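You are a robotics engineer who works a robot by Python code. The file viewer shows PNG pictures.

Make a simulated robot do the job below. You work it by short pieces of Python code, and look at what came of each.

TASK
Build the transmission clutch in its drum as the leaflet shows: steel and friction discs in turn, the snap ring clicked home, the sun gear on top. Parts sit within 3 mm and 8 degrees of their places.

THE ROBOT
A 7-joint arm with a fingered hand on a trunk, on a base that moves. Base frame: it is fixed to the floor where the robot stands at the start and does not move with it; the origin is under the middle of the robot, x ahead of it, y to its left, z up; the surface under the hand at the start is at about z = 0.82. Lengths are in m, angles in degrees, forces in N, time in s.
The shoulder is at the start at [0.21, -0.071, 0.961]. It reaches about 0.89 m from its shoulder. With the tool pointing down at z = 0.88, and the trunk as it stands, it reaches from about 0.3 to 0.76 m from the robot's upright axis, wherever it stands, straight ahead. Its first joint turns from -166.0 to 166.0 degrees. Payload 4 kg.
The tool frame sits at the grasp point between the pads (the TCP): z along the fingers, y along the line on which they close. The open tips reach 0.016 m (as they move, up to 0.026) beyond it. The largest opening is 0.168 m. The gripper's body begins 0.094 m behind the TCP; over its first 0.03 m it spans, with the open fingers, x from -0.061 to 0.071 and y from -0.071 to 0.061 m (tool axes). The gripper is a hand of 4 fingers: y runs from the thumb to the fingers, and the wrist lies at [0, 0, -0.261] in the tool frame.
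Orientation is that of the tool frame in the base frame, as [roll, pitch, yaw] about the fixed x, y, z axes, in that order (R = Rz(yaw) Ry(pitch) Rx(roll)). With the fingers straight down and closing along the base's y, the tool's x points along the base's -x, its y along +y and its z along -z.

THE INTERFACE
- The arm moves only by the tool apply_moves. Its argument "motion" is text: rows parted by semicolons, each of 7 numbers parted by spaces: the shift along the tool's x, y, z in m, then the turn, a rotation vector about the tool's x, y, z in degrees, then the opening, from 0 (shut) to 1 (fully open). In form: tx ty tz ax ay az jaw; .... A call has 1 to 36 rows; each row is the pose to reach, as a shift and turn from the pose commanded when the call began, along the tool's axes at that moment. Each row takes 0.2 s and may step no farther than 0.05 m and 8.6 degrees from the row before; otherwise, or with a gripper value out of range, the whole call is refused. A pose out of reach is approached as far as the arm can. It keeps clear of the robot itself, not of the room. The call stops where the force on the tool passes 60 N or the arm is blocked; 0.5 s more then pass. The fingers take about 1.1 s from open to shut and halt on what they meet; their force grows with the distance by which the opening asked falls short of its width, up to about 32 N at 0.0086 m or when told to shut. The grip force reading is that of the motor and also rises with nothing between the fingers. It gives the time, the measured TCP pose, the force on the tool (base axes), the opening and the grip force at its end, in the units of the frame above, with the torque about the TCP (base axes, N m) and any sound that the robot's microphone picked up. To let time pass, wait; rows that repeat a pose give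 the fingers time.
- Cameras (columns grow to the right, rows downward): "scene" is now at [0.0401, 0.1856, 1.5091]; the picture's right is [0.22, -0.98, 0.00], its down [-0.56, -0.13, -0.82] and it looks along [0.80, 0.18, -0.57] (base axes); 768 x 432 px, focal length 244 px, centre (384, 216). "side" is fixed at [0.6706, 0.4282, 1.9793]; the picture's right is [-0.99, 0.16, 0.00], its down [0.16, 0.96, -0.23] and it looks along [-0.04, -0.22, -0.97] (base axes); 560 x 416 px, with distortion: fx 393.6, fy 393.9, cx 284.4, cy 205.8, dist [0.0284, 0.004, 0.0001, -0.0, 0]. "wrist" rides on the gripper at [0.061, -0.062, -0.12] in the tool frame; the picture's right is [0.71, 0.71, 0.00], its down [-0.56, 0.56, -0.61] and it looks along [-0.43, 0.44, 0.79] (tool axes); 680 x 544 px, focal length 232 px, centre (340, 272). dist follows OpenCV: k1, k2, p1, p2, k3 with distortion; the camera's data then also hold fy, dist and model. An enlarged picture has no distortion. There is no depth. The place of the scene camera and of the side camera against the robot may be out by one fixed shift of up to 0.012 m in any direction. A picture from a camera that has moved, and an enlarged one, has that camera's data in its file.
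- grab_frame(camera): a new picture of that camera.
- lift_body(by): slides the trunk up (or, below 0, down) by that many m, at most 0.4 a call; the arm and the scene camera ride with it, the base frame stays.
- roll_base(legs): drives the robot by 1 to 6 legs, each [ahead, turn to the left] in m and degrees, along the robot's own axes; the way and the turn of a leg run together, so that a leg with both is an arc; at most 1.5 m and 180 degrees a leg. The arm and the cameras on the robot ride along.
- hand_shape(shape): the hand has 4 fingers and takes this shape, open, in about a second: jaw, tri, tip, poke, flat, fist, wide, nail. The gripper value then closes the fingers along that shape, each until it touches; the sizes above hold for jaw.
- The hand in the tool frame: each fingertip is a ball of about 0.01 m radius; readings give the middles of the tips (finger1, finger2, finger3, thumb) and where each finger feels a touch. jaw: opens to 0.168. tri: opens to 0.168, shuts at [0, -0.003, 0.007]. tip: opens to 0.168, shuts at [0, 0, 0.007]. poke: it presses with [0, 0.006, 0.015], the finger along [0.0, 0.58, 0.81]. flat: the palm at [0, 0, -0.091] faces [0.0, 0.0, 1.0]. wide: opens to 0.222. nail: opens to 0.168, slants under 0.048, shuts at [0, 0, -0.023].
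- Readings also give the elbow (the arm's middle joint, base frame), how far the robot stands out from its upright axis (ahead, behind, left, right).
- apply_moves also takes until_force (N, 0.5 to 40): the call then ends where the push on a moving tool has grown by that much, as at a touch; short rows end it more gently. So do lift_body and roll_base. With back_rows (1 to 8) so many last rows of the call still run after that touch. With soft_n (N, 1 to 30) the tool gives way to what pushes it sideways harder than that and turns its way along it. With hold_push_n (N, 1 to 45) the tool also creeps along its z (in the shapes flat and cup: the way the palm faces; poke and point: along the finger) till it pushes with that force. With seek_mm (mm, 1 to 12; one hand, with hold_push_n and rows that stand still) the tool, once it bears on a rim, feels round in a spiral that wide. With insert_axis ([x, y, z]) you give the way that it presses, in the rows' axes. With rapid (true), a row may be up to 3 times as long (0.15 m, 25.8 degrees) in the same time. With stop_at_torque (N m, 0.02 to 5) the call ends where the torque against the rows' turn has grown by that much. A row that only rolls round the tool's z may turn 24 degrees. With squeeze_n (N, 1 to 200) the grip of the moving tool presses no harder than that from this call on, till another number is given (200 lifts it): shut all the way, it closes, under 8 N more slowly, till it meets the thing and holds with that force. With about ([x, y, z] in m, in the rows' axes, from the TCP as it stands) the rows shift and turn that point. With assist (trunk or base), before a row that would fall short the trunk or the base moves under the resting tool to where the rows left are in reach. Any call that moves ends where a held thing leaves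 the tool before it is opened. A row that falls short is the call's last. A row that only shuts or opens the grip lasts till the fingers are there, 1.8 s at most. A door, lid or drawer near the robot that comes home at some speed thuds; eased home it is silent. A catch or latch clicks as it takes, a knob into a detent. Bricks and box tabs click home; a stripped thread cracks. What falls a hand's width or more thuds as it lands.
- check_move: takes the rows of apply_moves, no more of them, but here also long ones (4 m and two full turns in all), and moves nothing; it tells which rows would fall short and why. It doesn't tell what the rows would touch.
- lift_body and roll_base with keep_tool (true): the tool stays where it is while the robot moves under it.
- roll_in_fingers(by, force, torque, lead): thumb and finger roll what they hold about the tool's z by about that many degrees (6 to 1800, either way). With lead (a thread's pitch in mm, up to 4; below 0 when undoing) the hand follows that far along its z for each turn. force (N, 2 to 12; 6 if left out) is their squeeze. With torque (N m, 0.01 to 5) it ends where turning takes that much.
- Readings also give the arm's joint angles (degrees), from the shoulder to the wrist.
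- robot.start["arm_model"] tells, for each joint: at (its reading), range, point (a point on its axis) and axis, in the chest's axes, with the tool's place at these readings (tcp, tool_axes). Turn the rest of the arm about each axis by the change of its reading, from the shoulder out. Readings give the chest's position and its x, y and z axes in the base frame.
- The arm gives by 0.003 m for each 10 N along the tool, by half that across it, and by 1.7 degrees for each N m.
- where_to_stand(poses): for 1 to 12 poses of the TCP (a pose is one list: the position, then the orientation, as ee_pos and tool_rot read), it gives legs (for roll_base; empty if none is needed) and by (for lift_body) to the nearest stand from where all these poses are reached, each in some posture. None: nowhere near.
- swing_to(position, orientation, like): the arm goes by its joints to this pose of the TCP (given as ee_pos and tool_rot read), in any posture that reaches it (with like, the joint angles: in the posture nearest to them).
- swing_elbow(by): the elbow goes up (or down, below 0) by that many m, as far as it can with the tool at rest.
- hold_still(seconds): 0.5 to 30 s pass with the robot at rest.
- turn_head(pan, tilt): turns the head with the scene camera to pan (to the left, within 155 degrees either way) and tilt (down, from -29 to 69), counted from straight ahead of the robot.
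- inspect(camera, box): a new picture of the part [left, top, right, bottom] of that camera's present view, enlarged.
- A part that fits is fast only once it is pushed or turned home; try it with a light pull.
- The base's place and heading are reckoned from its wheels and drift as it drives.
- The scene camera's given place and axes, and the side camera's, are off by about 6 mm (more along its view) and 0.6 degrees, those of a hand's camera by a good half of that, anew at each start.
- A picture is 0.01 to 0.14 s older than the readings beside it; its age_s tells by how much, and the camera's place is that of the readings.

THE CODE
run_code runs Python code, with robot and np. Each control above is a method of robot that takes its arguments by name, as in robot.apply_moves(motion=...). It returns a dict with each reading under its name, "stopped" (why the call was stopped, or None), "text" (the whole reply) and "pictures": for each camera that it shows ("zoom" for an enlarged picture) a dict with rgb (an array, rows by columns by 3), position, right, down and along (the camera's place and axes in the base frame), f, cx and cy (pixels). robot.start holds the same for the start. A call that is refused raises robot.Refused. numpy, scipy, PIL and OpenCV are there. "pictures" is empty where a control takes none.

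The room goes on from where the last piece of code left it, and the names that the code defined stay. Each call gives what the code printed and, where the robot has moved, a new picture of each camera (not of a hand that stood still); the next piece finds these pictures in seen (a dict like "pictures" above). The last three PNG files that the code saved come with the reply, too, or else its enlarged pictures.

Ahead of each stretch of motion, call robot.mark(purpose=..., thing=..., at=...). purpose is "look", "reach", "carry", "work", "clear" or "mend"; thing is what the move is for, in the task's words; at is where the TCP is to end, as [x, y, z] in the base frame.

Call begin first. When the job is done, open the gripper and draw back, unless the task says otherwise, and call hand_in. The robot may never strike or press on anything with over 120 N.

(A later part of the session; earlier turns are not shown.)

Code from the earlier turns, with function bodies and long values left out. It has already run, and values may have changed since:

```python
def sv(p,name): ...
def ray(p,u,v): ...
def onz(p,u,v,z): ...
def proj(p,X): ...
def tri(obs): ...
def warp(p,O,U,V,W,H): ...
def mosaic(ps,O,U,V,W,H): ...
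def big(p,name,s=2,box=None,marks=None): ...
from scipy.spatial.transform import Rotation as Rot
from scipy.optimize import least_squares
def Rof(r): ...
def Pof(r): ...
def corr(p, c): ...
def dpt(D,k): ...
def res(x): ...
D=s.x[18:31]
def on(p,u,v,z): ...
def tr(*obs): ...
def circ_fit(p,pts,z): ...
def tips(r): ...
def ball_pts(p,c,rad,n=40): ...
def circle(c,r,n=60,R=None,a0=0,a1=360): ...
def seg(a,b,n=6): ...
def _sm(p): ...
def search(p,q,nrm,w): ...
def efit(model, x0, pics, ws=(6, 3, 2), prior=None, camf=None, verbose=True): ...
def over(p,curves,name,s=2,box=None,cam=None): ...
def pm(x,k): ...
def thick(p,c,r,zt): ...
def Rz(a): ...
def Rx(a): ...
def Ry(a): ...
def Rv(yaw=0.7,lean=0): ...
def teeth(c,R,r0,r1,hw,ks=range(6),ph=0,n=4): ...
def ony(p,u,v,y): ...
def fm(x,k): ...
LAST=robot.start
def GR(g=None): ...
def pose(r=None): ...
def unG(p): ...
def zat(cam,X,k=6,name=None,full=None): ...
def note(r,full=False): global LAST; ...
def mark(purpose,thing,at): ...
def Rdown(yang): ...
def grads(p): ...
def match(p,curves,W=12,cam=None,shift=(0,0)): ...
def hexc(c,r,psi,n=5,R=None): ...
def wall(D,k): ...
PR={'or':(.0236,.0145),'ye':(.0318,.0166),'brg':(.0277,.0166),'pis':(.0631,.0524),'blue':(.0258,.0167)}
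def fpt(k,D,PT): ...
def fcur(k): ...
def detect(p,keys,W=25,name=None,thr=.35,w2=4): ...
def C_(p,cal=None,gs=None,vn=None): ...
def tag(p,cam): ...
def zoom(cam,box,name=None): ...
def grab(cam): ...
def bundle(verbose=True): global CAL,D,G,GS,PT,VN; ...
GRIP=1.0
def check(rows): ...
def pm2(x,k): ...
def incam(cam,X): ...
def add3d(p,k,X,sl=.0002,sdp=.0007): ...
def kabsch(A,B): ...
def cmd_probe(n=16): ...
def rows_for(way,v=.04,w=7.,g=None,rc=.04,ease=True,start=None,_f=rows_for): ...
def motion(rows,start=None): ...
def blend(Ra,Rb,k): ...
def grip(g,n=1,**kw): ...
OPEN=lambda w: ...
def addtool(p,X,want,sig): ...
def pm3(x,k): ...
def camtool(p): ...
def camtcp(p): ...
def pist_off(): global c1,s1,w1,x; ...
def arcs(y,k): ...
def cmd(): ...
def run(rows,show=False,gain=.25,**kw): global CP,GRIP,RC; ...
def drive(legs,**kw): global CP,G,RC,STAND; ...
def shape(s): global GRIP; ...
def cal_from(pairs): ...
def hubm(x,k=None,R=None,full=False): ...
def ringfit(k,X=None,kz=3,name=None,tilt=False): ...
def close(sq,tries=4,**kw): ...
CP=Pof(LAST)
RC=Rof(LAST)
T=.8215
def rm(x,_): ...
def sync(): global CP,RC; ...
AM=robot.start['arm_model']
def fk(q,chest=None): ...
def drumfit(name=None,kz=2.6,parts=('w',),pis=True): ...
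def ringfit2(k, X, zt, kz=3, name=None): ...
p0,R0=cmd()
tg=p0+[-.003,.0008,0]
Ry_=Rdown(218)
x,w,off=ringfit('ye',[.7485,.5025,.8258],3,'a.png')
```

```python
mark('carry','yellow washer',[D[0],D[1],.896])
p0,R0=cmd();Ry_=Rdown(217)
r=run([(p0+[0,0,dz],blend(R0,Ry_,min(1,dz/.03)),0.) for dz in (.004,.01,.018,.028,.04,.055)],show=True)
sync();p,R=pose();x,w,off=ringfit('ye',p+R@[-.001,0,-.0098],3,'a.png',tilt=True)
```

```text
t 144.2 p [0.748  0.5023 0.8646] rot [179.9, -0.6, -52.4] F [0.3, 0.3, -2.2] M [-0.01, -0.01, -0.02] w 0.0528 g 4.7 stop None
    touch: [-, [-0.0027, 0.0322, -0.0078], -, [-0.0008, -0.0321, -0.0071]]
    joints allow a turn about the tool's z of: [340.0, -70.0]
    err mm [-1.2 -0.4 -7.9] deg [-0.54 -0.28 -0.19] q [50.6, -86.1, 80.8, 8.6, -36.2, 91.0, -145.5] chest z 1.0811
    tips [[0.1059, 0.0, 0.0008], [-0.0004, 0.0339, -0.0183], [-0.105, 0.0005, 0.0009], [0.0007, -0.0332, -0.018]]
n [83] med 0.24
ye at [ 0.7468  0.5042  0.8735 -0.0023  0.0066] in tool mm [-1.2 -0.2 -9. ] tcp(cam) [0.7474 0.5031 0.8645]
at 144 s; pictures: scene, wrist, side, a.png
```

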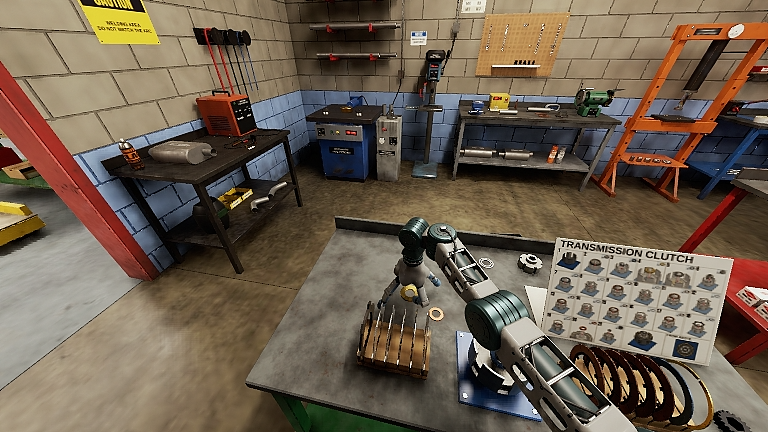

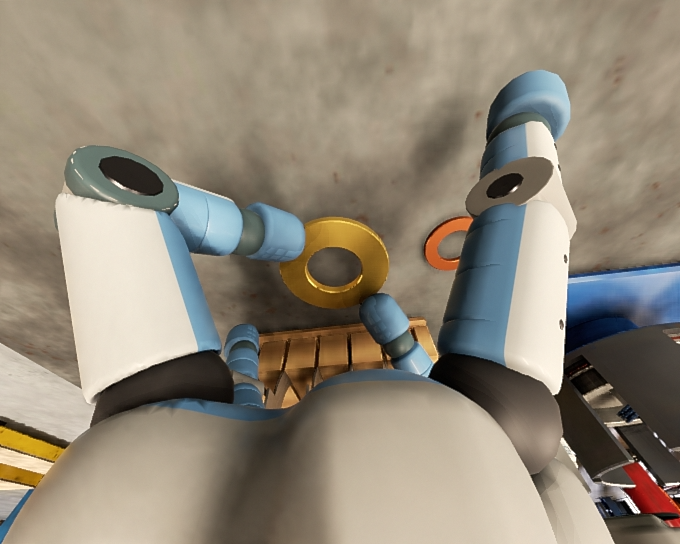

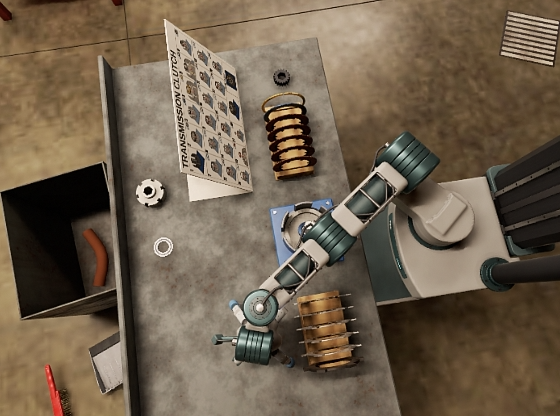

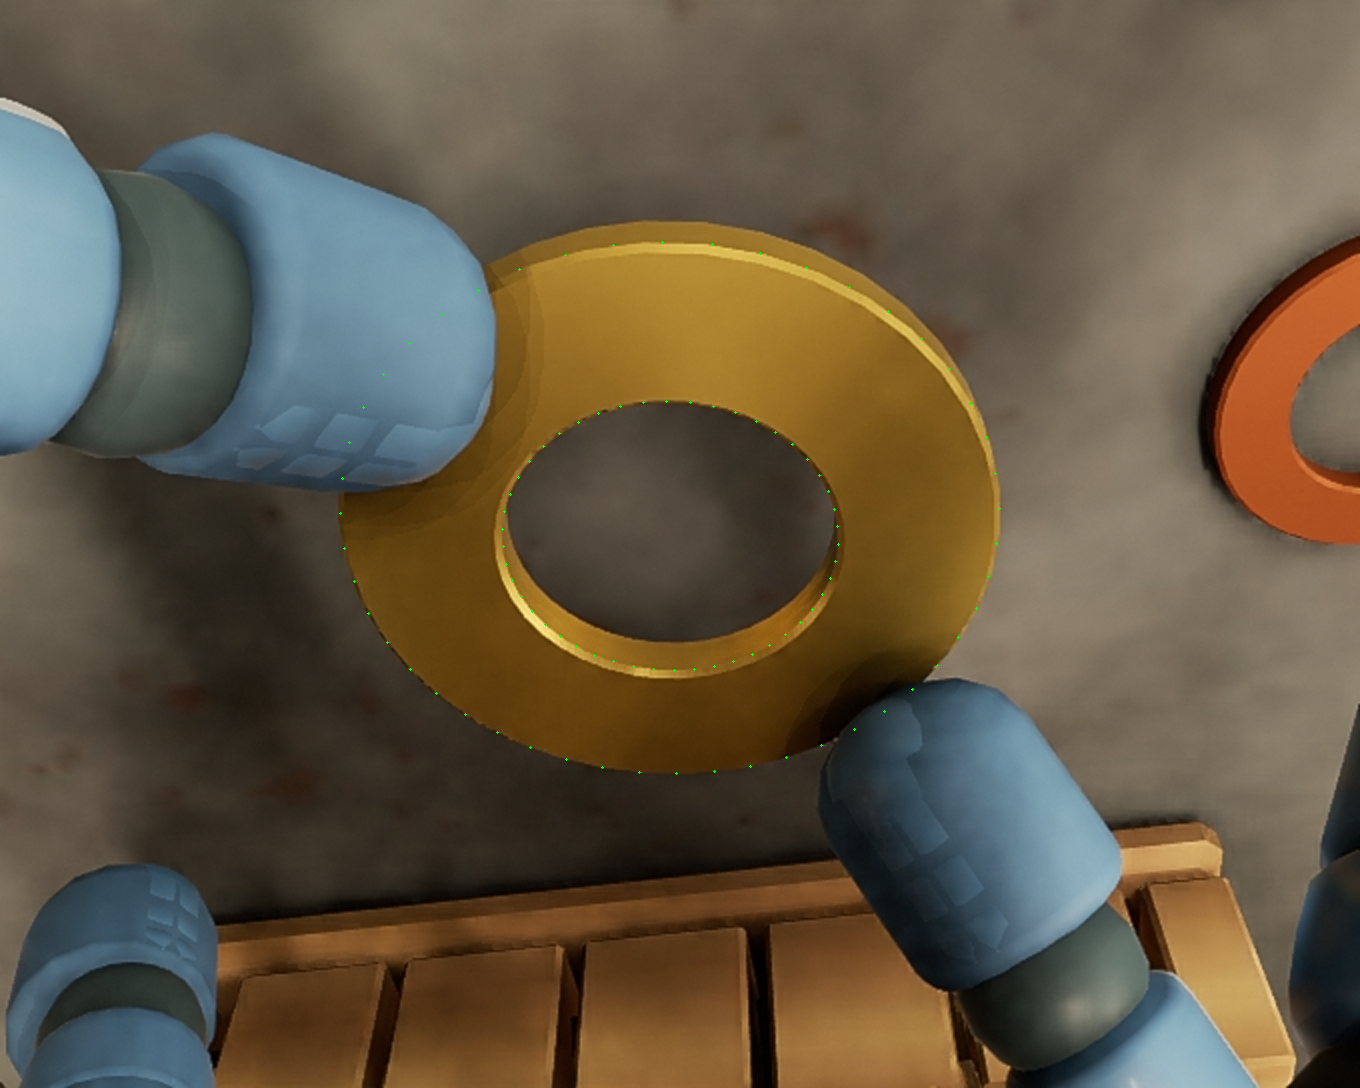

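```python
p0,R0=cmd();Rt=Rdown(180.75);DC=np.array([.5793,.2513,0])
tg=DC-Rt@np.r_[off[:2],0]*[1,1,0]
rows=rows_for([([p0[0]+.01,p0[1]-.01,1.025],R0),([tg[0],tg[1],1.025],Rt),([tg[0],tg[1],.985],Rt)],v=.035,w=7,rc=.05)
r=run(rows,show=True)
x,P_,R_=drumfit('a.png');xr,w,off=ringfit('ye',P_+R_@off,4,tilt=True);print('drum-ring mm',(x[:2]-xr[:2])*1000)
```

```text
t 148.3 p [0.5809 0.2505 0.9858] rot [180.0, 0.1, -88.5] F [0.4, -0.4, -1.1] M [0.05, -0.06, -0.01] w 0.0528 g 5.2 stop None
    touch: [-, [-0.0018, 0.0321, -0.008], -, [0.0005, -0.032, -0.0069]]
    joints allow a turn about the tool's z of: [0.0, -70.0]
    err mm [1.8 0.4 0.8] deg [ 0.1   0.   -0.04] q [130.8, -132.7, 53.7, 36.3, -76.1, 89.8, -103.1] chest z 1.0841
    tips [[0.1059, 0.0, 0.0008], [-0.0004, 0.0339, -0.0183], [-0.103, 0.0002, 0.0028], [-0.0001, -0.0355, -0.018]]
n [159] med 0.45
drum seen at [0.5802 0.2506] psi 0.68 dz 0.0012 minus tcp(cam) mm [0.6 1.4] tcp(cam) [0.5795 0.2492 0.986 ]
n [83] med 0.25
ye at [0.58   0.25   0.995  0.0042 0.0033] in tool mm [-0.8 -0.5 -9. ] tcp(cam) [0.5795 0.2492 0.986 ]
drum-ring mm [0.1554 0.6303]
at 148 s; pictures: scene, wrist, side, a.png
```

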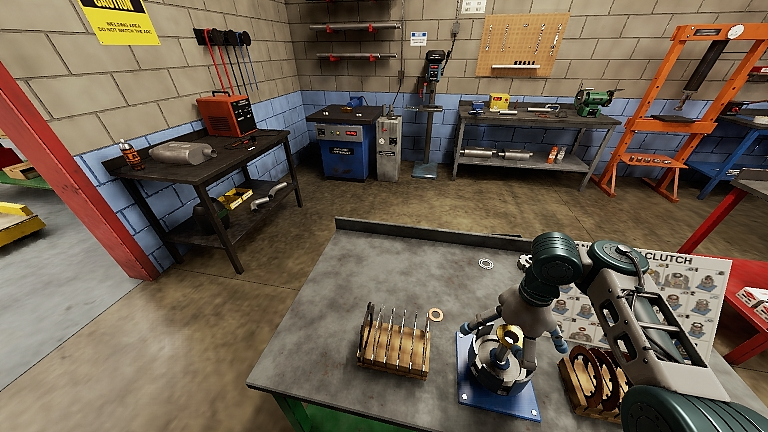

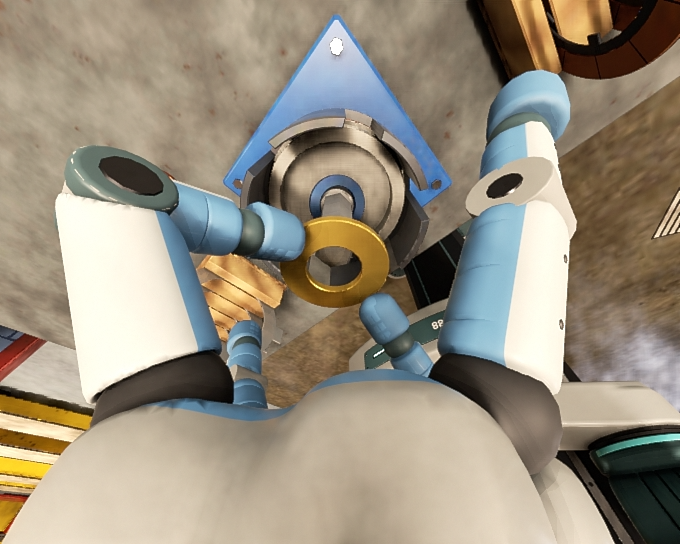

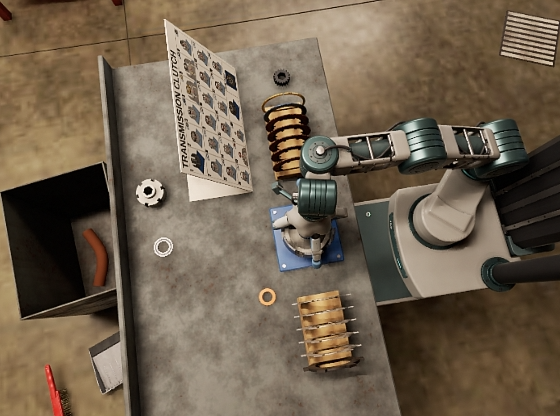

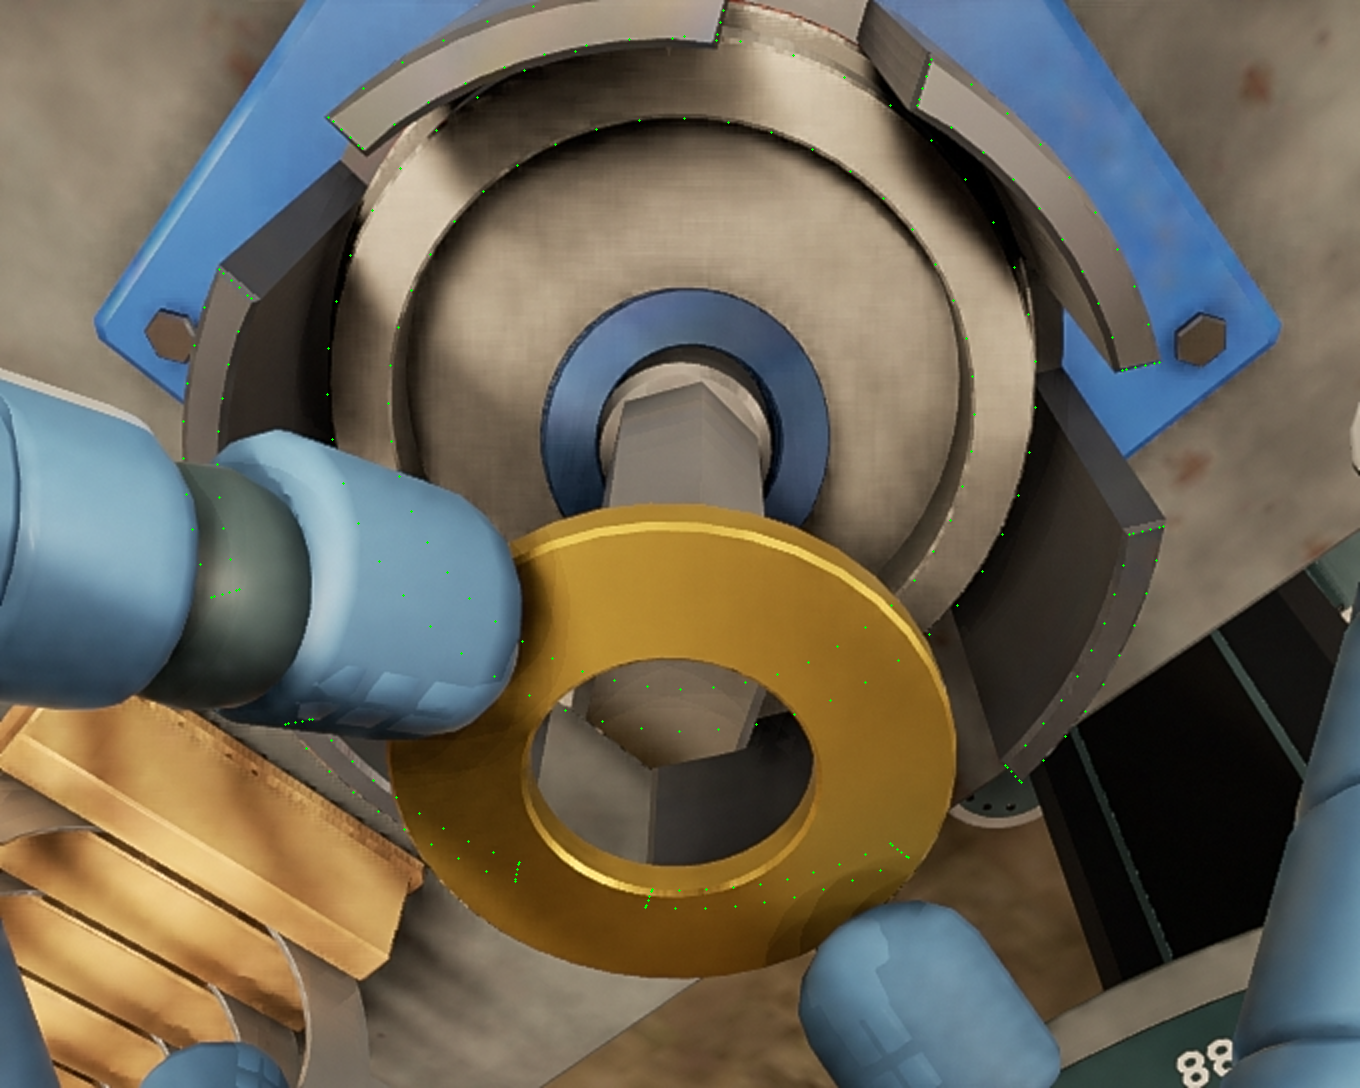

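```python
p0,R0=cmd();print(p0);tg=p0+[.0004,.0008,0]
rows=rows_for([([tg[0],tg[1],.98],Rt),([tg[0],tg[1],.925],Rt)],v=.012,rc=0.003)
c=robot.check_move(motion=motion(rows+[(np.r_[tg[:2],.896],Rt,0.)]))['text'];print(c)
if c.startswith('every'):
    r=run(rows,show=True,until_force=3)
    x,P_,R_=drumfit('a.png');xr,w,off=ringfit('ye',P_+R_@off,4,tilt=True);print('drum-ring mm',(x[:2]-xr[:2])*1000)
```

```text
[0.5796 0.2502 0.9852]
would fall short: row 3, 4, 5, 6, 7, 8 (row 3: the arm would meet the robot's body; short by 0.01 m and 0.0 degrees; another posture of the arm reaches the last pose; with assist the robot looks for a place from which the rows are in reach)
fingertips at the last pose, as now bent (base frame): [[0.59, 0.187, 0.895], [0.553, 0.292, 0.914], [0.585, 0.396, 0.893], [0.622, 0.294, 0.914]]
at 148 s; pictures: scene, wrist, side
```

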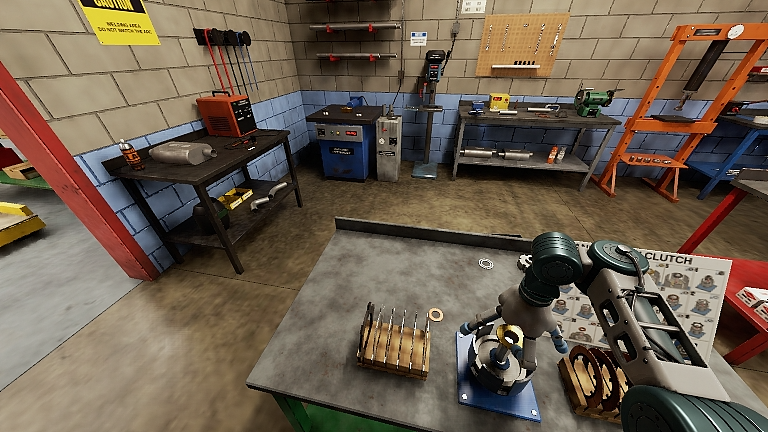

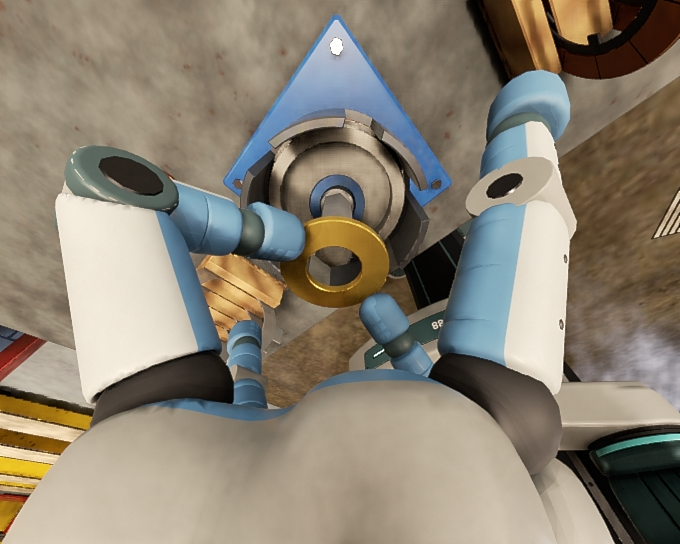

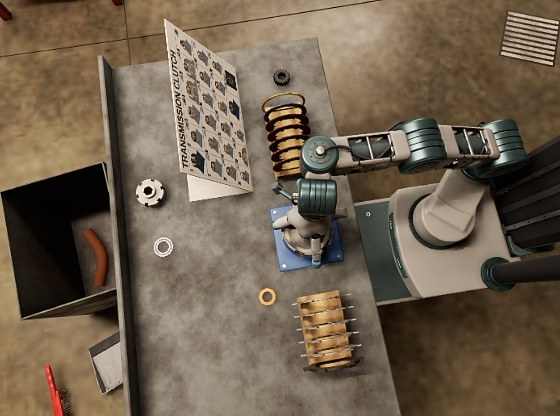

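```python
print(LAST['elbow'])
r=note(robot.swing_elbow(by=.1));print(r['joint angles'],r['elbow'],r['chest position'])
sync();x,P_,R_=drumfit();xr,w,off=ringfit('ye',P_+R_@off,4,tilt=True);print('drum-ring mm',(x[:2]-xr[:2])*1000)
p0,R0=cmd();tg=p0+np.r_[x[:2]-xr[:2],0]
rows=rows_for([([tg[0],tg[1],.98],Rt),([tg[0],tg[1],.925],Rt)],v=.012,rc=0.003)
c=robot.check_move(motion=motion(rows+[(np.r_[tg[:2],.896],Rt,0.)]))['text'];print(c)
```

```text
[0.3632, 0.2086, 1.2097]
t 148.8 p [0.5809 0.2505 0.986 ] rot [180.0, 0.1, -88.5] F [0.2, 0.3, -1.2] M [0.01, 0.01, -0.01] w 0.0528 g 5.4 stop None
    touch: [-, [-0.0017, 0.0316, -0.0073], -, [-0.0003, -0.0319, -0.0074]]
    out of reach, approached as far as the arm can: row 1
[130.8, -132.7, 53.7, 36.3, -76.1, 89.8, -103.1] [0.3632, 0.2086, 1.2097] [0.1761, 0.3258, 1.0841]
n [157] med 0.48
drum seen at [0.5802 0.2506] psi 0.78 dz 0.001 minus tcp(cam) mm [0.6 1.4] tcp(cam) [0.5796 0.2491 0.9862]
n [83] med 0.26
ye at [0.58   0.2499 0.9951 0.0054 0.0037] in tool mm [-0.9 -0.5 -8.9] tcp(cam) [0.5796 0.2491 0.9862]
drum-ring mm [0.1494 0.6187]
would fall short: row 3, 4, 5, 6, 7, 8 (row 3: the arm would meet the robot's body; short by 0.01 m and 0.0 degrees; another posture of the arm reaches the last pose; with assist the robot looks for a place from which the rows are in reach)
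fingertips at the last pose, as now bent (base frame): [[0.59, 0.187, 0.895], [0.553, 0.292, 0.913], [0.584, 0.396, 0.892], [0.622, 0.294, 0.913]]
at 149 s; pictures: scene, wrist, side, 380_zoom.png, 382_zoom.png
```

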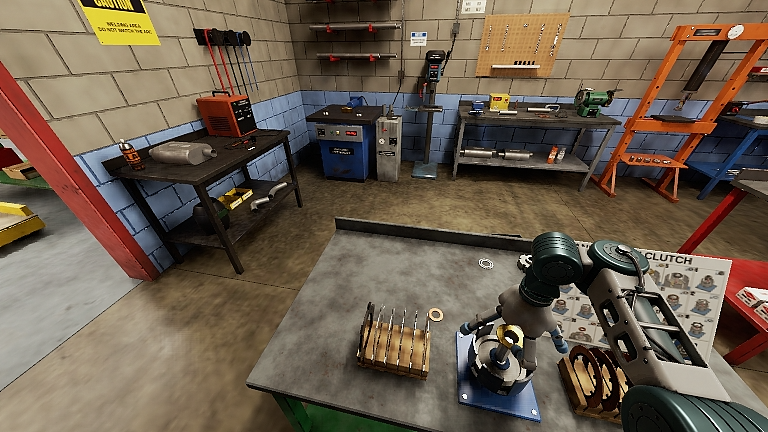

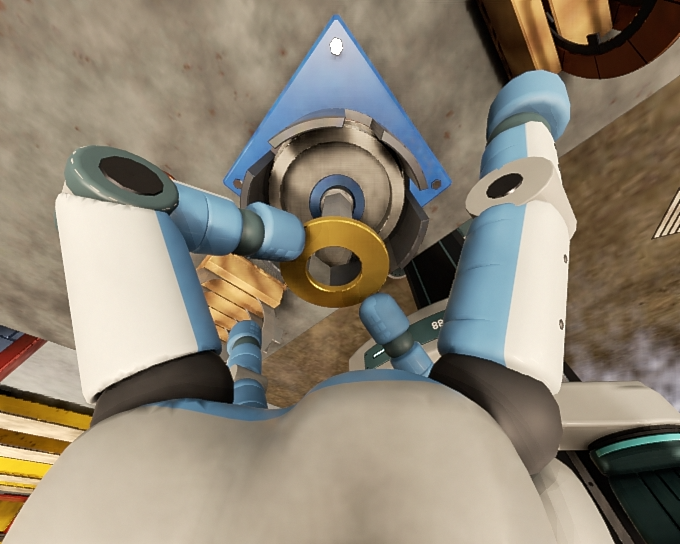

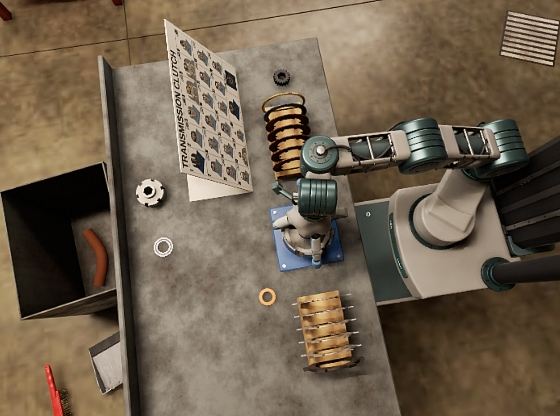

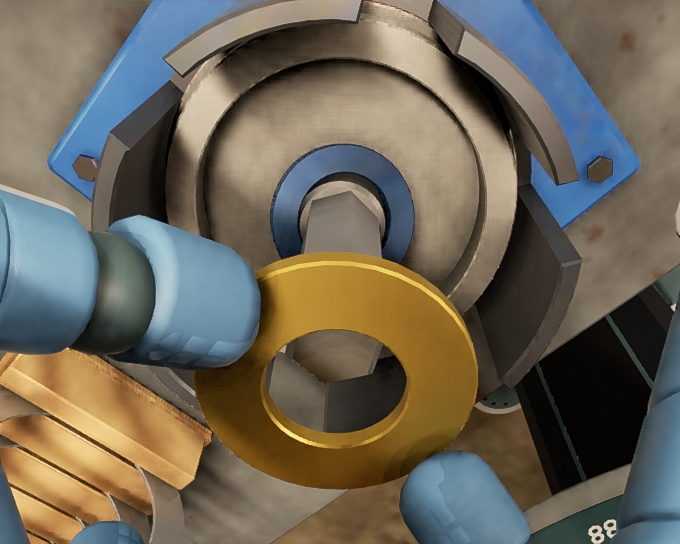

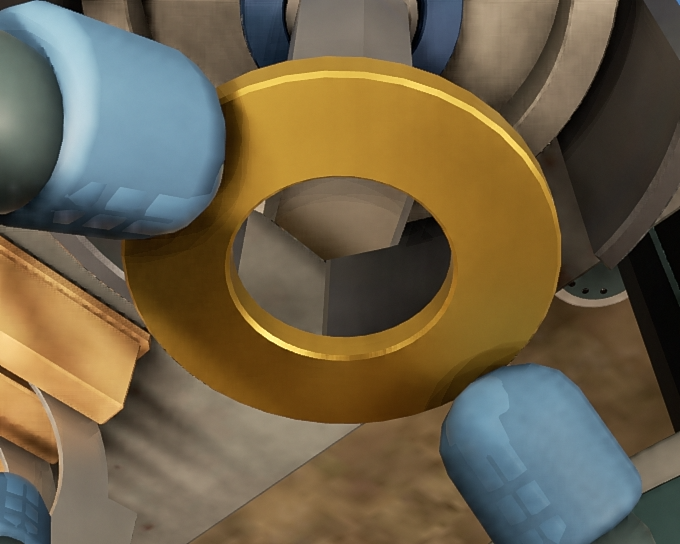

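```python
def lift(by,**kw):
    global CP,RC
    r=note(robot.lift_body(by=by,**kw));print('    q',r['joint angles'],'chest z',r['chest position'][2]);sync();return r
r=lift(-.088,until_force=3)
x,P_,R_=drumfit('a.png')
```

```text
t 155.0 p [0.5815 0.2518 0.9001] rot [179.9, 0.1, -88.5] F [-0.8, 2.9, -1.1] M [-0.02, 0.03, -0.04] w 0.0528 g 5.0 stop the force on the tool changed by as much as was asked; the commanded pose is now the measured one
    touch: [-, [-0.002, 0.0317, -0.0077], [-0.0754, -0.0008, -0.0363], [-0.0007, -0.031, -0.0065]]
    stopped: the force on the tool changed by as much as was asked; the commanded pose is now the measured one
    q [130.7, -132.7, 52.8, 37.2, -74.7, 89.7, -104.2] chest z 0.9951
n [67] med 0.52
drum seen at [0.5801 0.2508] psi 0.2 dz 0.0008 minus tcp(cam) mm [0.5 0.5] tcp(cam) [0.5796 0.2503 0.9012]
at 155 s; pictures: scene, wrist, side, a.png
```

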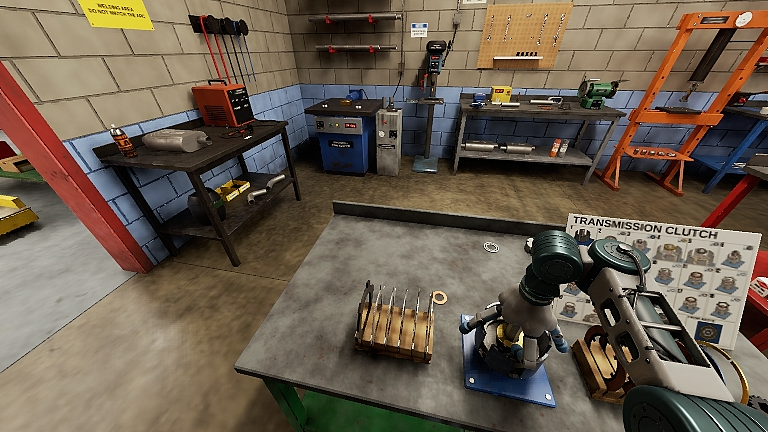

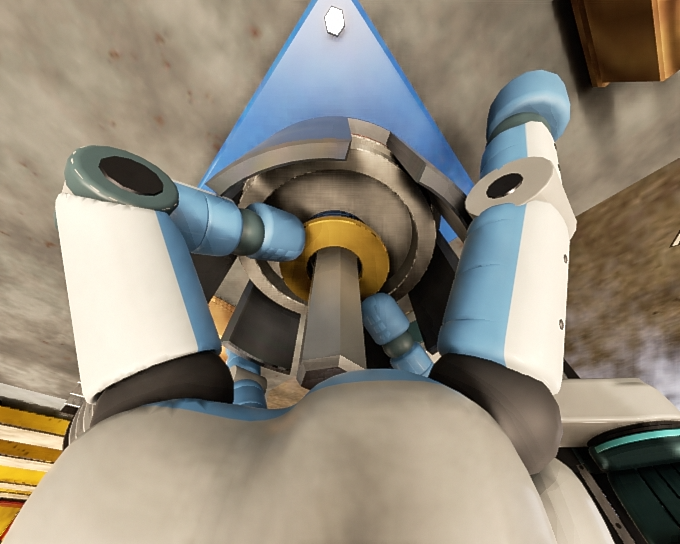

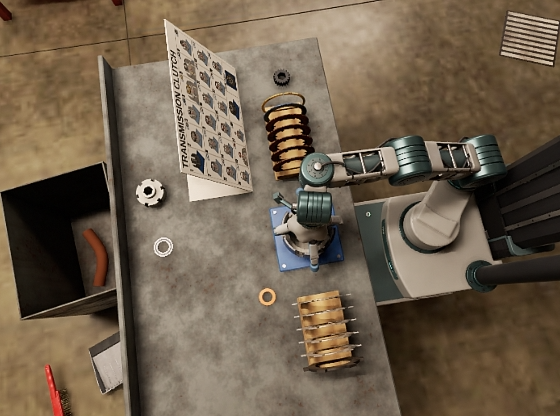

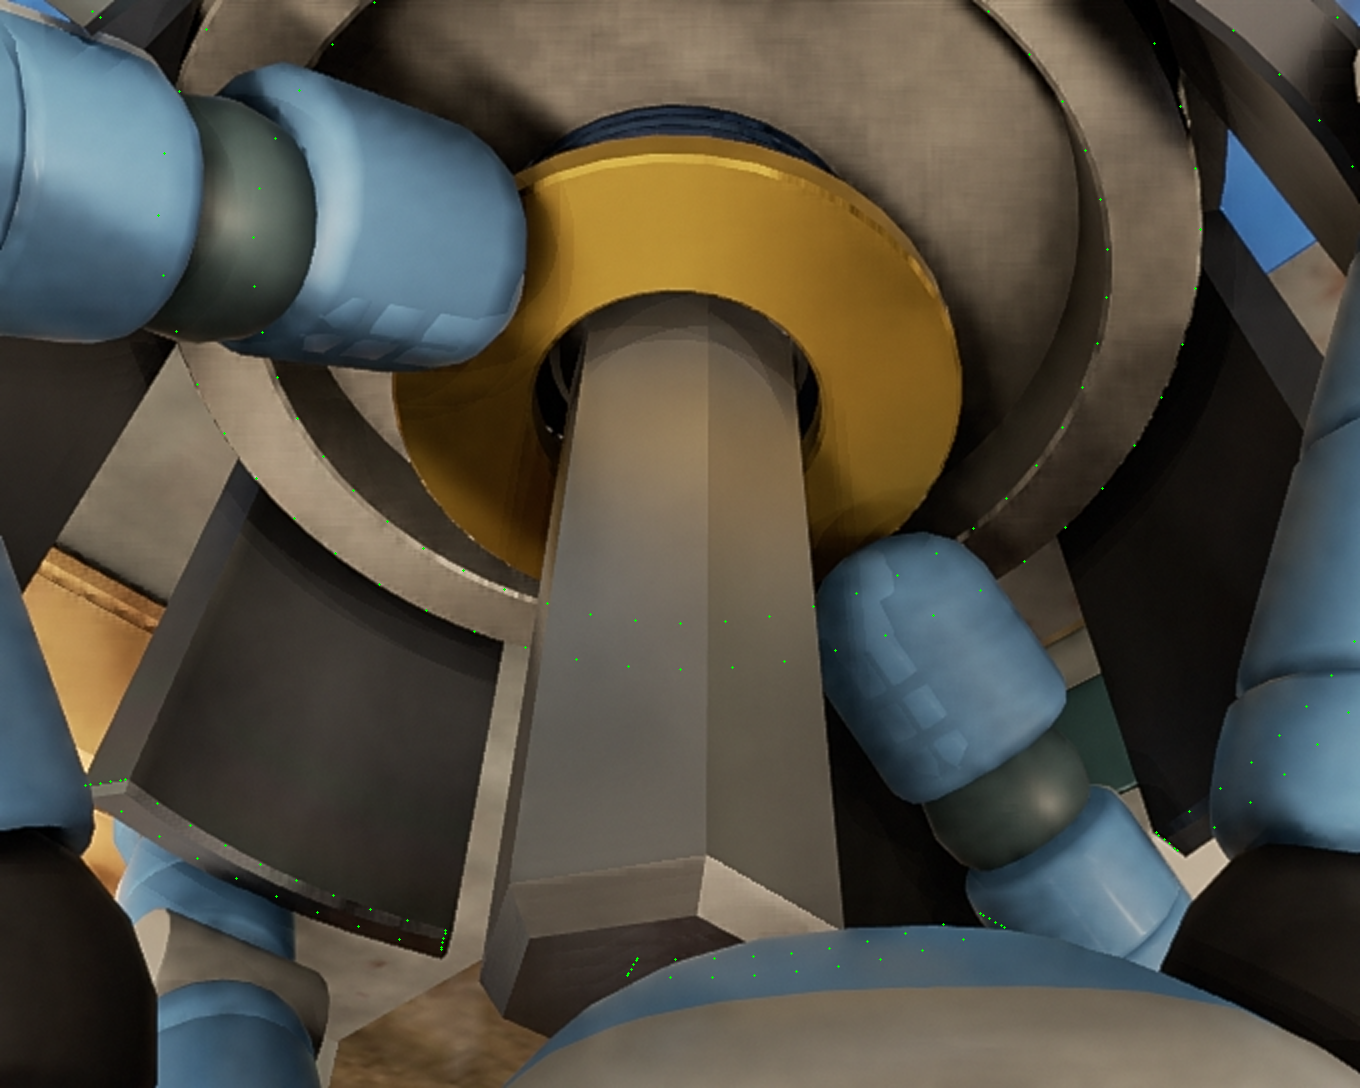

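```python
mark('clear','yellow washer',[D[0],D[1],1.03])
r=grip(OPEN(.061),n=3)
f=grab('wrist');w=zat('wrist',[D[0],D[1],.89],3.5,'a.png',full=f)
xr,w,off=ringfit('ye',[D[0],D[1],.892],3.5,'b.png',tilt=True)
```

```text
t 156.6 p [0.5815 0.2515 0.9004] rot [179.9, 0.1, -88.5] F [0.8, 0.9, 0.3] M [-0.03, 0.06, 0.03] w 0.061 g 0.2 stop None
    mean force: [0.29, 1.72, 0.96]
    touch: [-, [0.0102, 0.067, -0.0337], [-0.0756, -0.0002, -0.0355], -]
    joints allow a turn about the tool's z of: [0.0, -70.0]
    err mm [ 0.9  0.5 -0.3] deg [-0.03  0.06 -0.02] q [130.5, -132.6, 52.7, 37.3, -74.7, 89.8, -104.2] chest z 0.9951
    tips [[0.1059, 0.0, 0.0008], [0.0011, 0.0376, -0.0072], [-0.103, 0.0004, 0.0028], [0.0001, -0.0382, -0.0071]]
n [56] med 0.44
ye at [ 0.5796  0.2519  0.8928 -0.0018 -0.0017] in tool mm [-2.  -0.   8.7] tcp(cam) [0.5796 0.25   0.9015]
at 157 s; pictures: scene, wrist, side, a.png, b.png
```

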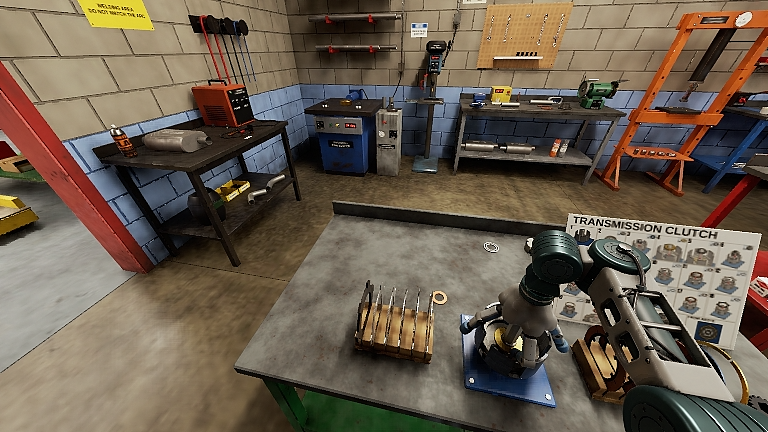

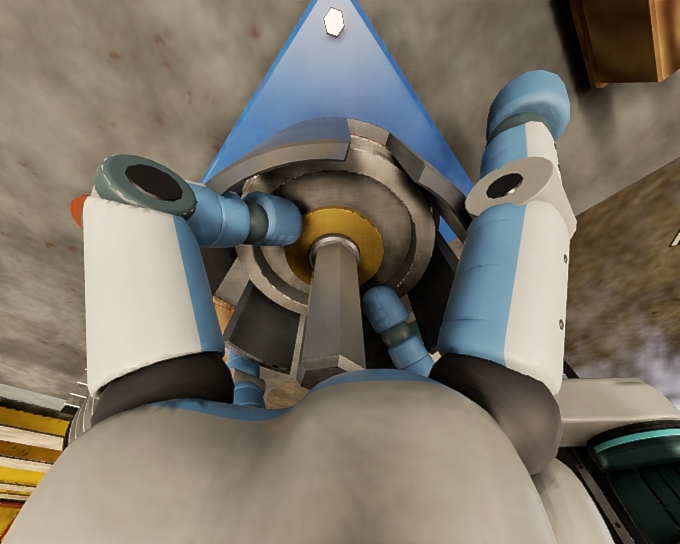

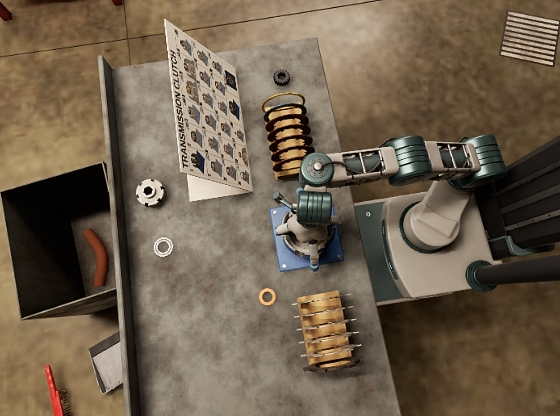

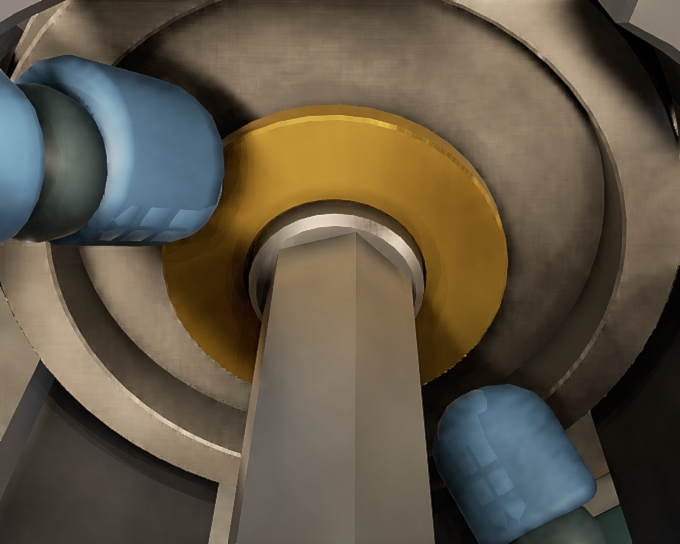

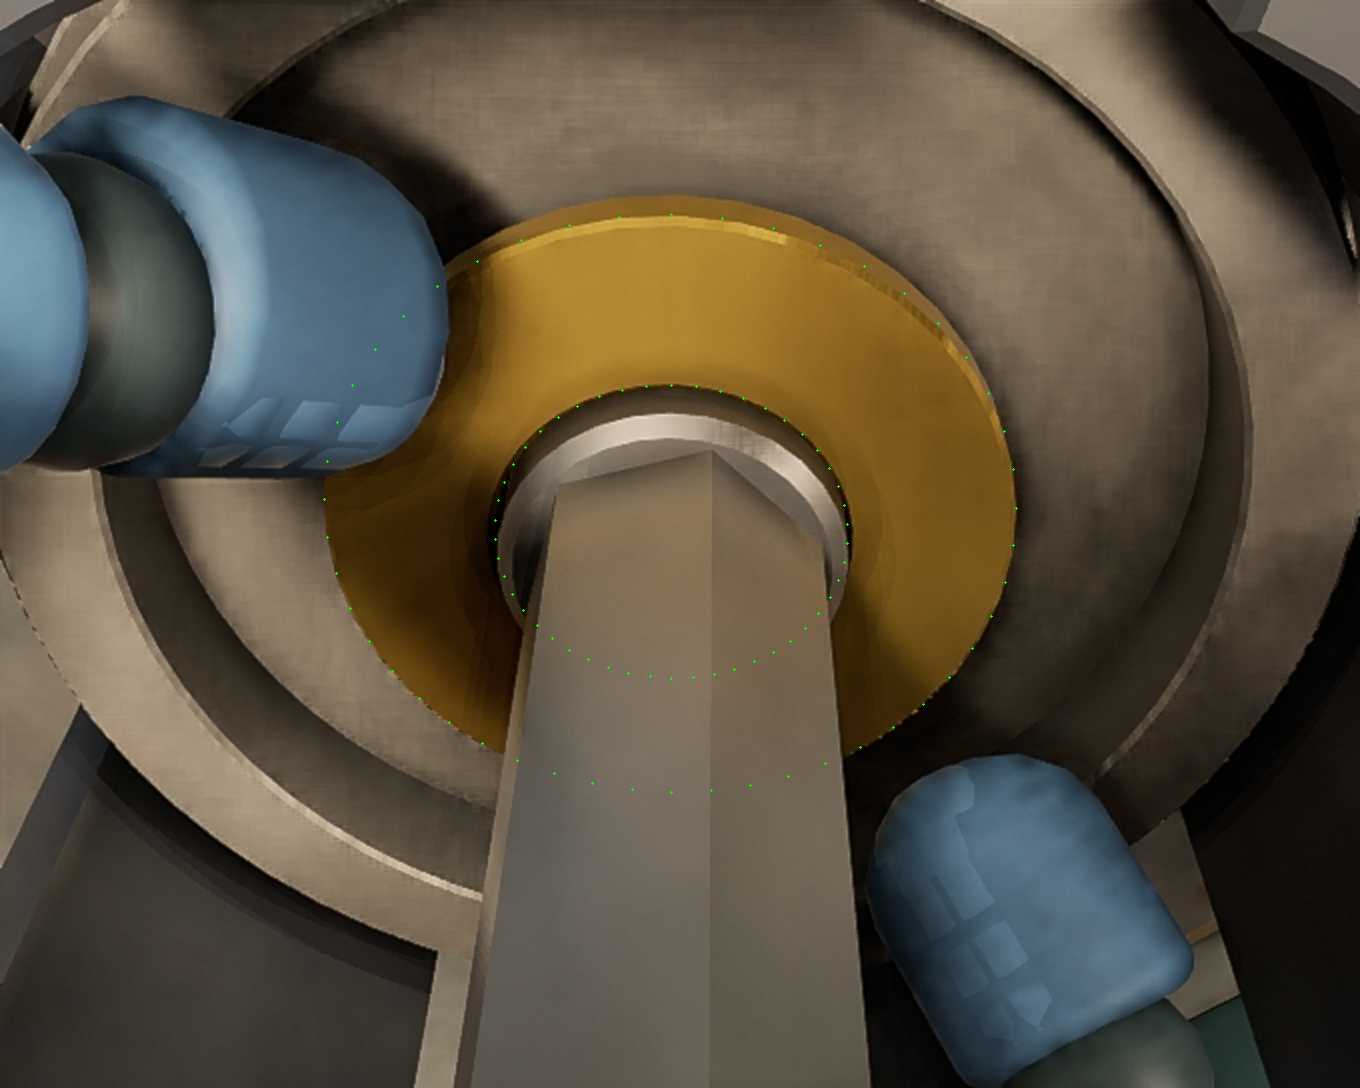

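```python
p0,R0=cmd()
def ok(rows):
    c=robot.check_move(motion=motion(rows))['text'].split('\n')[0]
    if not c.startswith('every'): print('CHECK:',c)
    return c.startswith('every')
rows=rows_for([([p0[0],p0[1],.94],R0)],v=.02,ease=False);rows+=rows_for([([p0[0],p0[1],1.0],R0),([p0[0]+.06,p0[1]+.02,1.06],R0)],v=.04,start=rows[-1][:2],rc=.02)
if ok(rows):
    r=run(rows);r=shape('poke');print(r['fingertips'],r['gripper_width'])
```

```text
CHECK: would fall short: row 7, 8 (row 7: the arm can't take that pose from this posture; short by 0.022 m and 0.0 degrees; another posture of the arm reaches the last pose; with assist the robot looks for a place from which the rows are in reach)
at 157 s; pictures: scene, wrist, side
```

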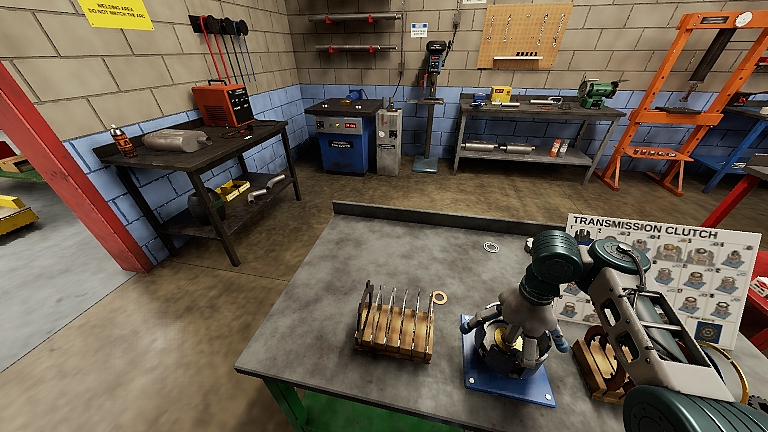

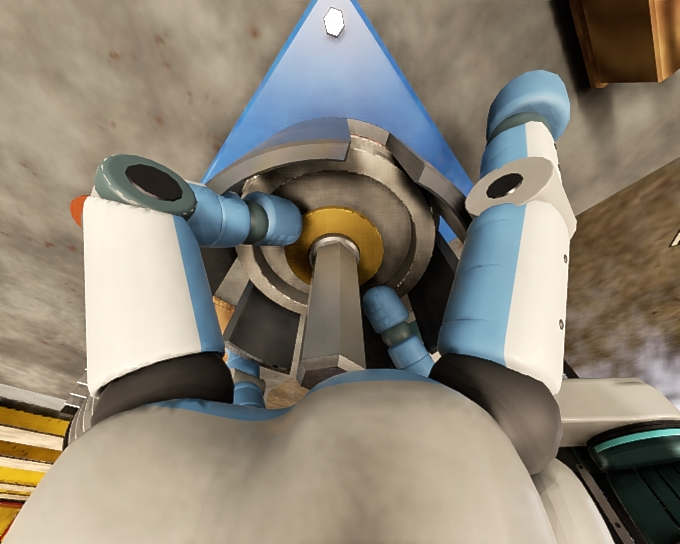

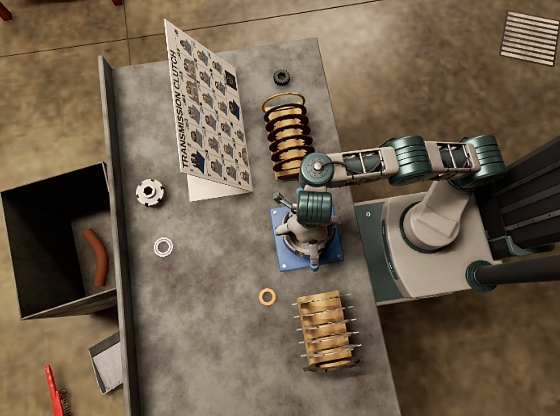

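```python
LIM=np.array(AM['range'],float)
def chest(r=None):
    r=r or LAST;A,t=GR();return A@np.array(r['chest position'])+t, A@Rot.from_matrix(np.array(r['chest axes']).T).as_matrix()
def fkw(q,ch=None):
    c,Rc=ch or chest();p,R,J=fk(q);return c+Rc@p,Rc@R,c+J@Rc.T
def ik(p,R,q0,ch=None,wq=None,fix1=None):
    q0=np.array(q0,float);wq=np.full(7,2e-5) if wq is None else np.array(wq)
    def f(q):
        a,B,_=fkw(q,ch);return np.r_[a-p,.2*Rot.from_matrix(B@R.T).as_rotvec(),wq*(q-q0),[] if fix1 is None else [.01*(q[0]-fix1)]]
    s=least_squares(f,np.clip(q0,LIM[:,0]+1,LIM[:,1]-1),bounds=(LIM[:,0],LIM[:,1]));return s.x,np.linalg.norm(s.fun[:6])
def Rtilt(hy,t):  # tool y heading hy, fingers lean by t away from that heading (wrist toward hy)
    return Rdown(hy)@Rx(t)
def segd(a,b,c,d):
    u=np.linspace(0,1,25)[:,None];A=a+u*(b-a);B=c+u*(d-c);return np.linalg.norm(A[:,None]-B[None],axis=2).min()
LE=(np.array([.71,.0974,.83]),np.array([.868,.0974,1.087]));LT=(LE[1],np.array([.868,-.32,1.087]))
def leafd(q,ch):
    p,R,J=fkw(q,ch);L=[J[2],J[3],J[4],J[5],J[6],p-.09*R[:,2]];cam=p+R@[.061,-.062,-.12]
    return [round(min(segd(a,b,*E) for E in (LE,LT)),3) for a,b in list(zip(L[:-1],L[1:]))+[(cam,J[6])]]
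print(Rtilt(180,25).round(2));print(fkw(LAST['joint angles'])[0],pose()[0])
c,Rc=chest();ch=(np.r_[c[:2],1.10],Rc);POKE=np.array([0,.006,.015])
for nm,X,hy,t in [('brg',[.9966,.221,T],180,25),('brg',[.9966,.221,T],160,25),('brg2',[.88,.36,T],160,25),('hub',[1.014,.058,.86],130,42),('hub',[1.014,.058,.86],125,45),('hub',[1.014,.058,.86],135,36),('hub2',[.90,.2,.86],130,42)]:
    R=Rtilt(hy,t);p=np.array(X)-R@POKE
    for q1 in (-20,0,20,40):
        q,e=ik(p,R,[q1,-q1,70,40,0,70,-100],ch,fix1=q1);print(nm,hy,t,q.round(0),round(e,4),leafd(q,ch))
```

```text
[[-0.   -0.91  0.42]
 [-1.    0.   -0.  ]
 [ 0.   -0.42 -0.91]]
[0.58   0.2515 0.9007] [0.5815 0.2515 0.9004]
brg 180 25 [ -20.   39.   91.    2.  -27.   65. -172.] 0.021 [np.float64(0.247), np.float64(0.096), np.float64(0.095), np.float64(0.109), np.float64(0.141), np.float64(0.141)]
brg 180 25 [  -0.   12.   91.    2.  -21.   69. -172.] 0.033 [np.float64(0.219), np.float64(0.092), np.float64(0.092), np.float64(0.122), np.float64(0.154), np.float64(0.154)]
brg 180 25 [  20.  -16.   91.    2.  -13.   69. -172.] 0.0316 [np.float64(0.21), np.float64(0.098), np.float64(0.098), np.float64(0.126), np.float64(0.156), np.float64(0.156)]
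brg 180 25 [  40.  -42.   91.    2.   -5.   64. -172.] 0.0166 [np.float64(0.22), np.float64(0.106), np.float64(0.104), np.float64(0.116), np.float64(0.146), np.float64(0.146)]
brg 160 25 [ -20.   29.   62.   59.    5.   34. -172.] 0.0036 [np.float64(0.33), np.float64(0.184), np.float64(0.164), np.float64(0.164), np.float64(0.173), np.float64(0.161)]
brg 160 25 [   0.    2.   58.   66.    9.   31. -168.] 0.0 [np.float64(0.317), np.float64(0.181), np.float64(0.164), np.float64(0.164), np.float64(0.173), np.float64(0.161)]
brg 160 25 [  20.  -25.   61.   61.   12.   34. -164.] 0.0 [np.float64(0.301), np.float64(0.179), np.float64(0.164), np.float64(0.164), np.float64(0.173), np.float64(0.161)]
brg 160 25 [  40.  -51.   75.   34.   19.   48. -166.] 0.0 [np.float64(0.275), np.float64(0.178), np.float64(0.164), np.float64(0.164), np.float64(0.173), np.float64(0.161)]
brg2 160 25 [ -20.   10.   39.  104.   13.   15. -156.] 0.0 [np.float64(0.449), np.float64(0.34), np.float64(0.309), np.float64(0.291), np.float64(0.283), np.float64(0.211)]
brg2 160 25 [   0.  -19.   40.  103.   16.   17. -148.] 0.0 [np.float64(0.43), np.float64(0.338), np.float64(0.309), np.float64(0.291), np.float64(0.283), np.float64(0.211)]
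brg2 160 25 [  20.  -47.   45.   94.   19.   23. -144.] 0.0 [np.float64(0.412), np.float64(0.335), np.float64(0.309), np.float64(0.291), np.float64(0.283), np.float64(0.211)]
brg2 160 25 [  40.  -71.   54.   76.   23.   32. -144.] 0.0 [np.float64(0.395), np.float64(0.332), np.float64(0.309), np.float64(0.291), np.float64(0.283), np.float64(0.211)]
hub 130 42 [ -20.   32.   74.   38.   28.   30. -165.] 0.0 [np.float64(0.292), np.float64(0.148), np.float64(0.105), np.float64(0.101), np.float64(0.108), np.float64(0.097)]
hub 130 42 [   0.    6.   65.   55.   30.   24. -158.] 0.0 [np.float64(0.287), np.float64(0.145), np.float64(0.105), np.float64(0.101), np.float64(0.108), np.float64(0.097)]
hub 130 42 [  20.  -21.   68.   51.   36.   27. -156.] 0.0 [np.float64(0.273), np.float64(0.144), np.float64(0.105), np.float64(0.101), np.float64(0.108), np.float64(0.097)]
hub 130 42 [  40.  -47.   83.   22.   44.   38. -164.] 0.0065 [np.float64(0.247), np.float64(0.144), np.float64(0.099), np.float64(0.095), np.float64(0.102), np.float64(0.091)]
hub 125 45 [ -20.   29.   79.   29.   36.   31. -165.] 0.0 [np.float64(0.288), np.float64(0.17), np.float64(0.126), np.float64(0.12), np.float64(0.123), np.float64(0.1)]
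hub 125 45 [   0.    3.   69.   49.   37.   24. -155.] 0.0 [np.float64(0.283), np.float64(0.166), np.float64(0.126), np.float64(0.12), np.float64(0.123), np.float64(0.1)]
hub 125 45 [  20.  -24.   74.   41.   44.   29. -155.] 0.0 [np.float64(0.264), np.float64(0.166), np.float64(0.126), np.float64(0.12), np.float64(0.123), np.float64(0.1)]
hub 125 45 [  40.  -49.   84.   22.   49.   35. -160.] 0.0138 [np.float64(0.25), np.float64(0.159), np.float64(0.113), np.float64(0.105), np.float64(0.108), np.float64(0.089)]
hub 135 36 [ -20.   35.   79.   24.   23.   42. -171.] 0.0001 [np.float64(0.273), np.float64(0.121), np.float64(0.08), np.float64(0.078), np.float64(0.094), np.float64(0.093)]
hub 135 36 [   0.   10.   65.   51.   23.   31. -163.] 0.0 [np.float64(0.28), np.float64(0.117), np.float64(0.08), np.float64(0.078), np.float64(0.095), np.float64(0.093)]
hub 135 36 [  20.  -17.   66.   49.   28.   33. -160.] 0.0 [np.float64(0.269), np.float64(0.116), np.float64(0.08), np.float64(0.078), np.float64(0.095), np.float64(0.093)]
hub 135 36 [  40.  -43.   81.   21.   37.   45. -166.] 0.0053 [np.float64(0.243), np.float64(0.117), np.float64(0.075), np.float64(0.073), np.float64(0.089), np.float64(0.088)]
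hub2 130 42 [ -20.   15.   43.  101.   34.    8. -138.] 0.0 [np.float64(0.425), np.float64(0.305), np.float64(0.248), np.float64(0.205), np.float64(0.167), np.float64(0.094)]
hub2 130 42 [   0.  -14.   43.  102.   38.   11. -132.] 0.0 [np.float64(0.408), np.float64(0.304), np.float64(0.248), np.float64(0.205), np.float64(0.167), np.float64(0.094)]
hub2 130 42 [  20.  -42.   46.   95.   42.   18. -129.] 0.0 [np.float64(0.393), np.float64(0.303), np.float64(0.248), np.float64(0.205), np.float64(0.167), np.float64(0.094)]
hub2 130 42 [  40.  -67.   55.   78.   47.   26. -132.] 0.0 [np.float64(0.379), np.float64(0.302), np.float64(0.248), np.float64(0.205), np.float64(0.167), np.float64(0.094)]
at 157 s; pictures: none, as the robot has not moved
```

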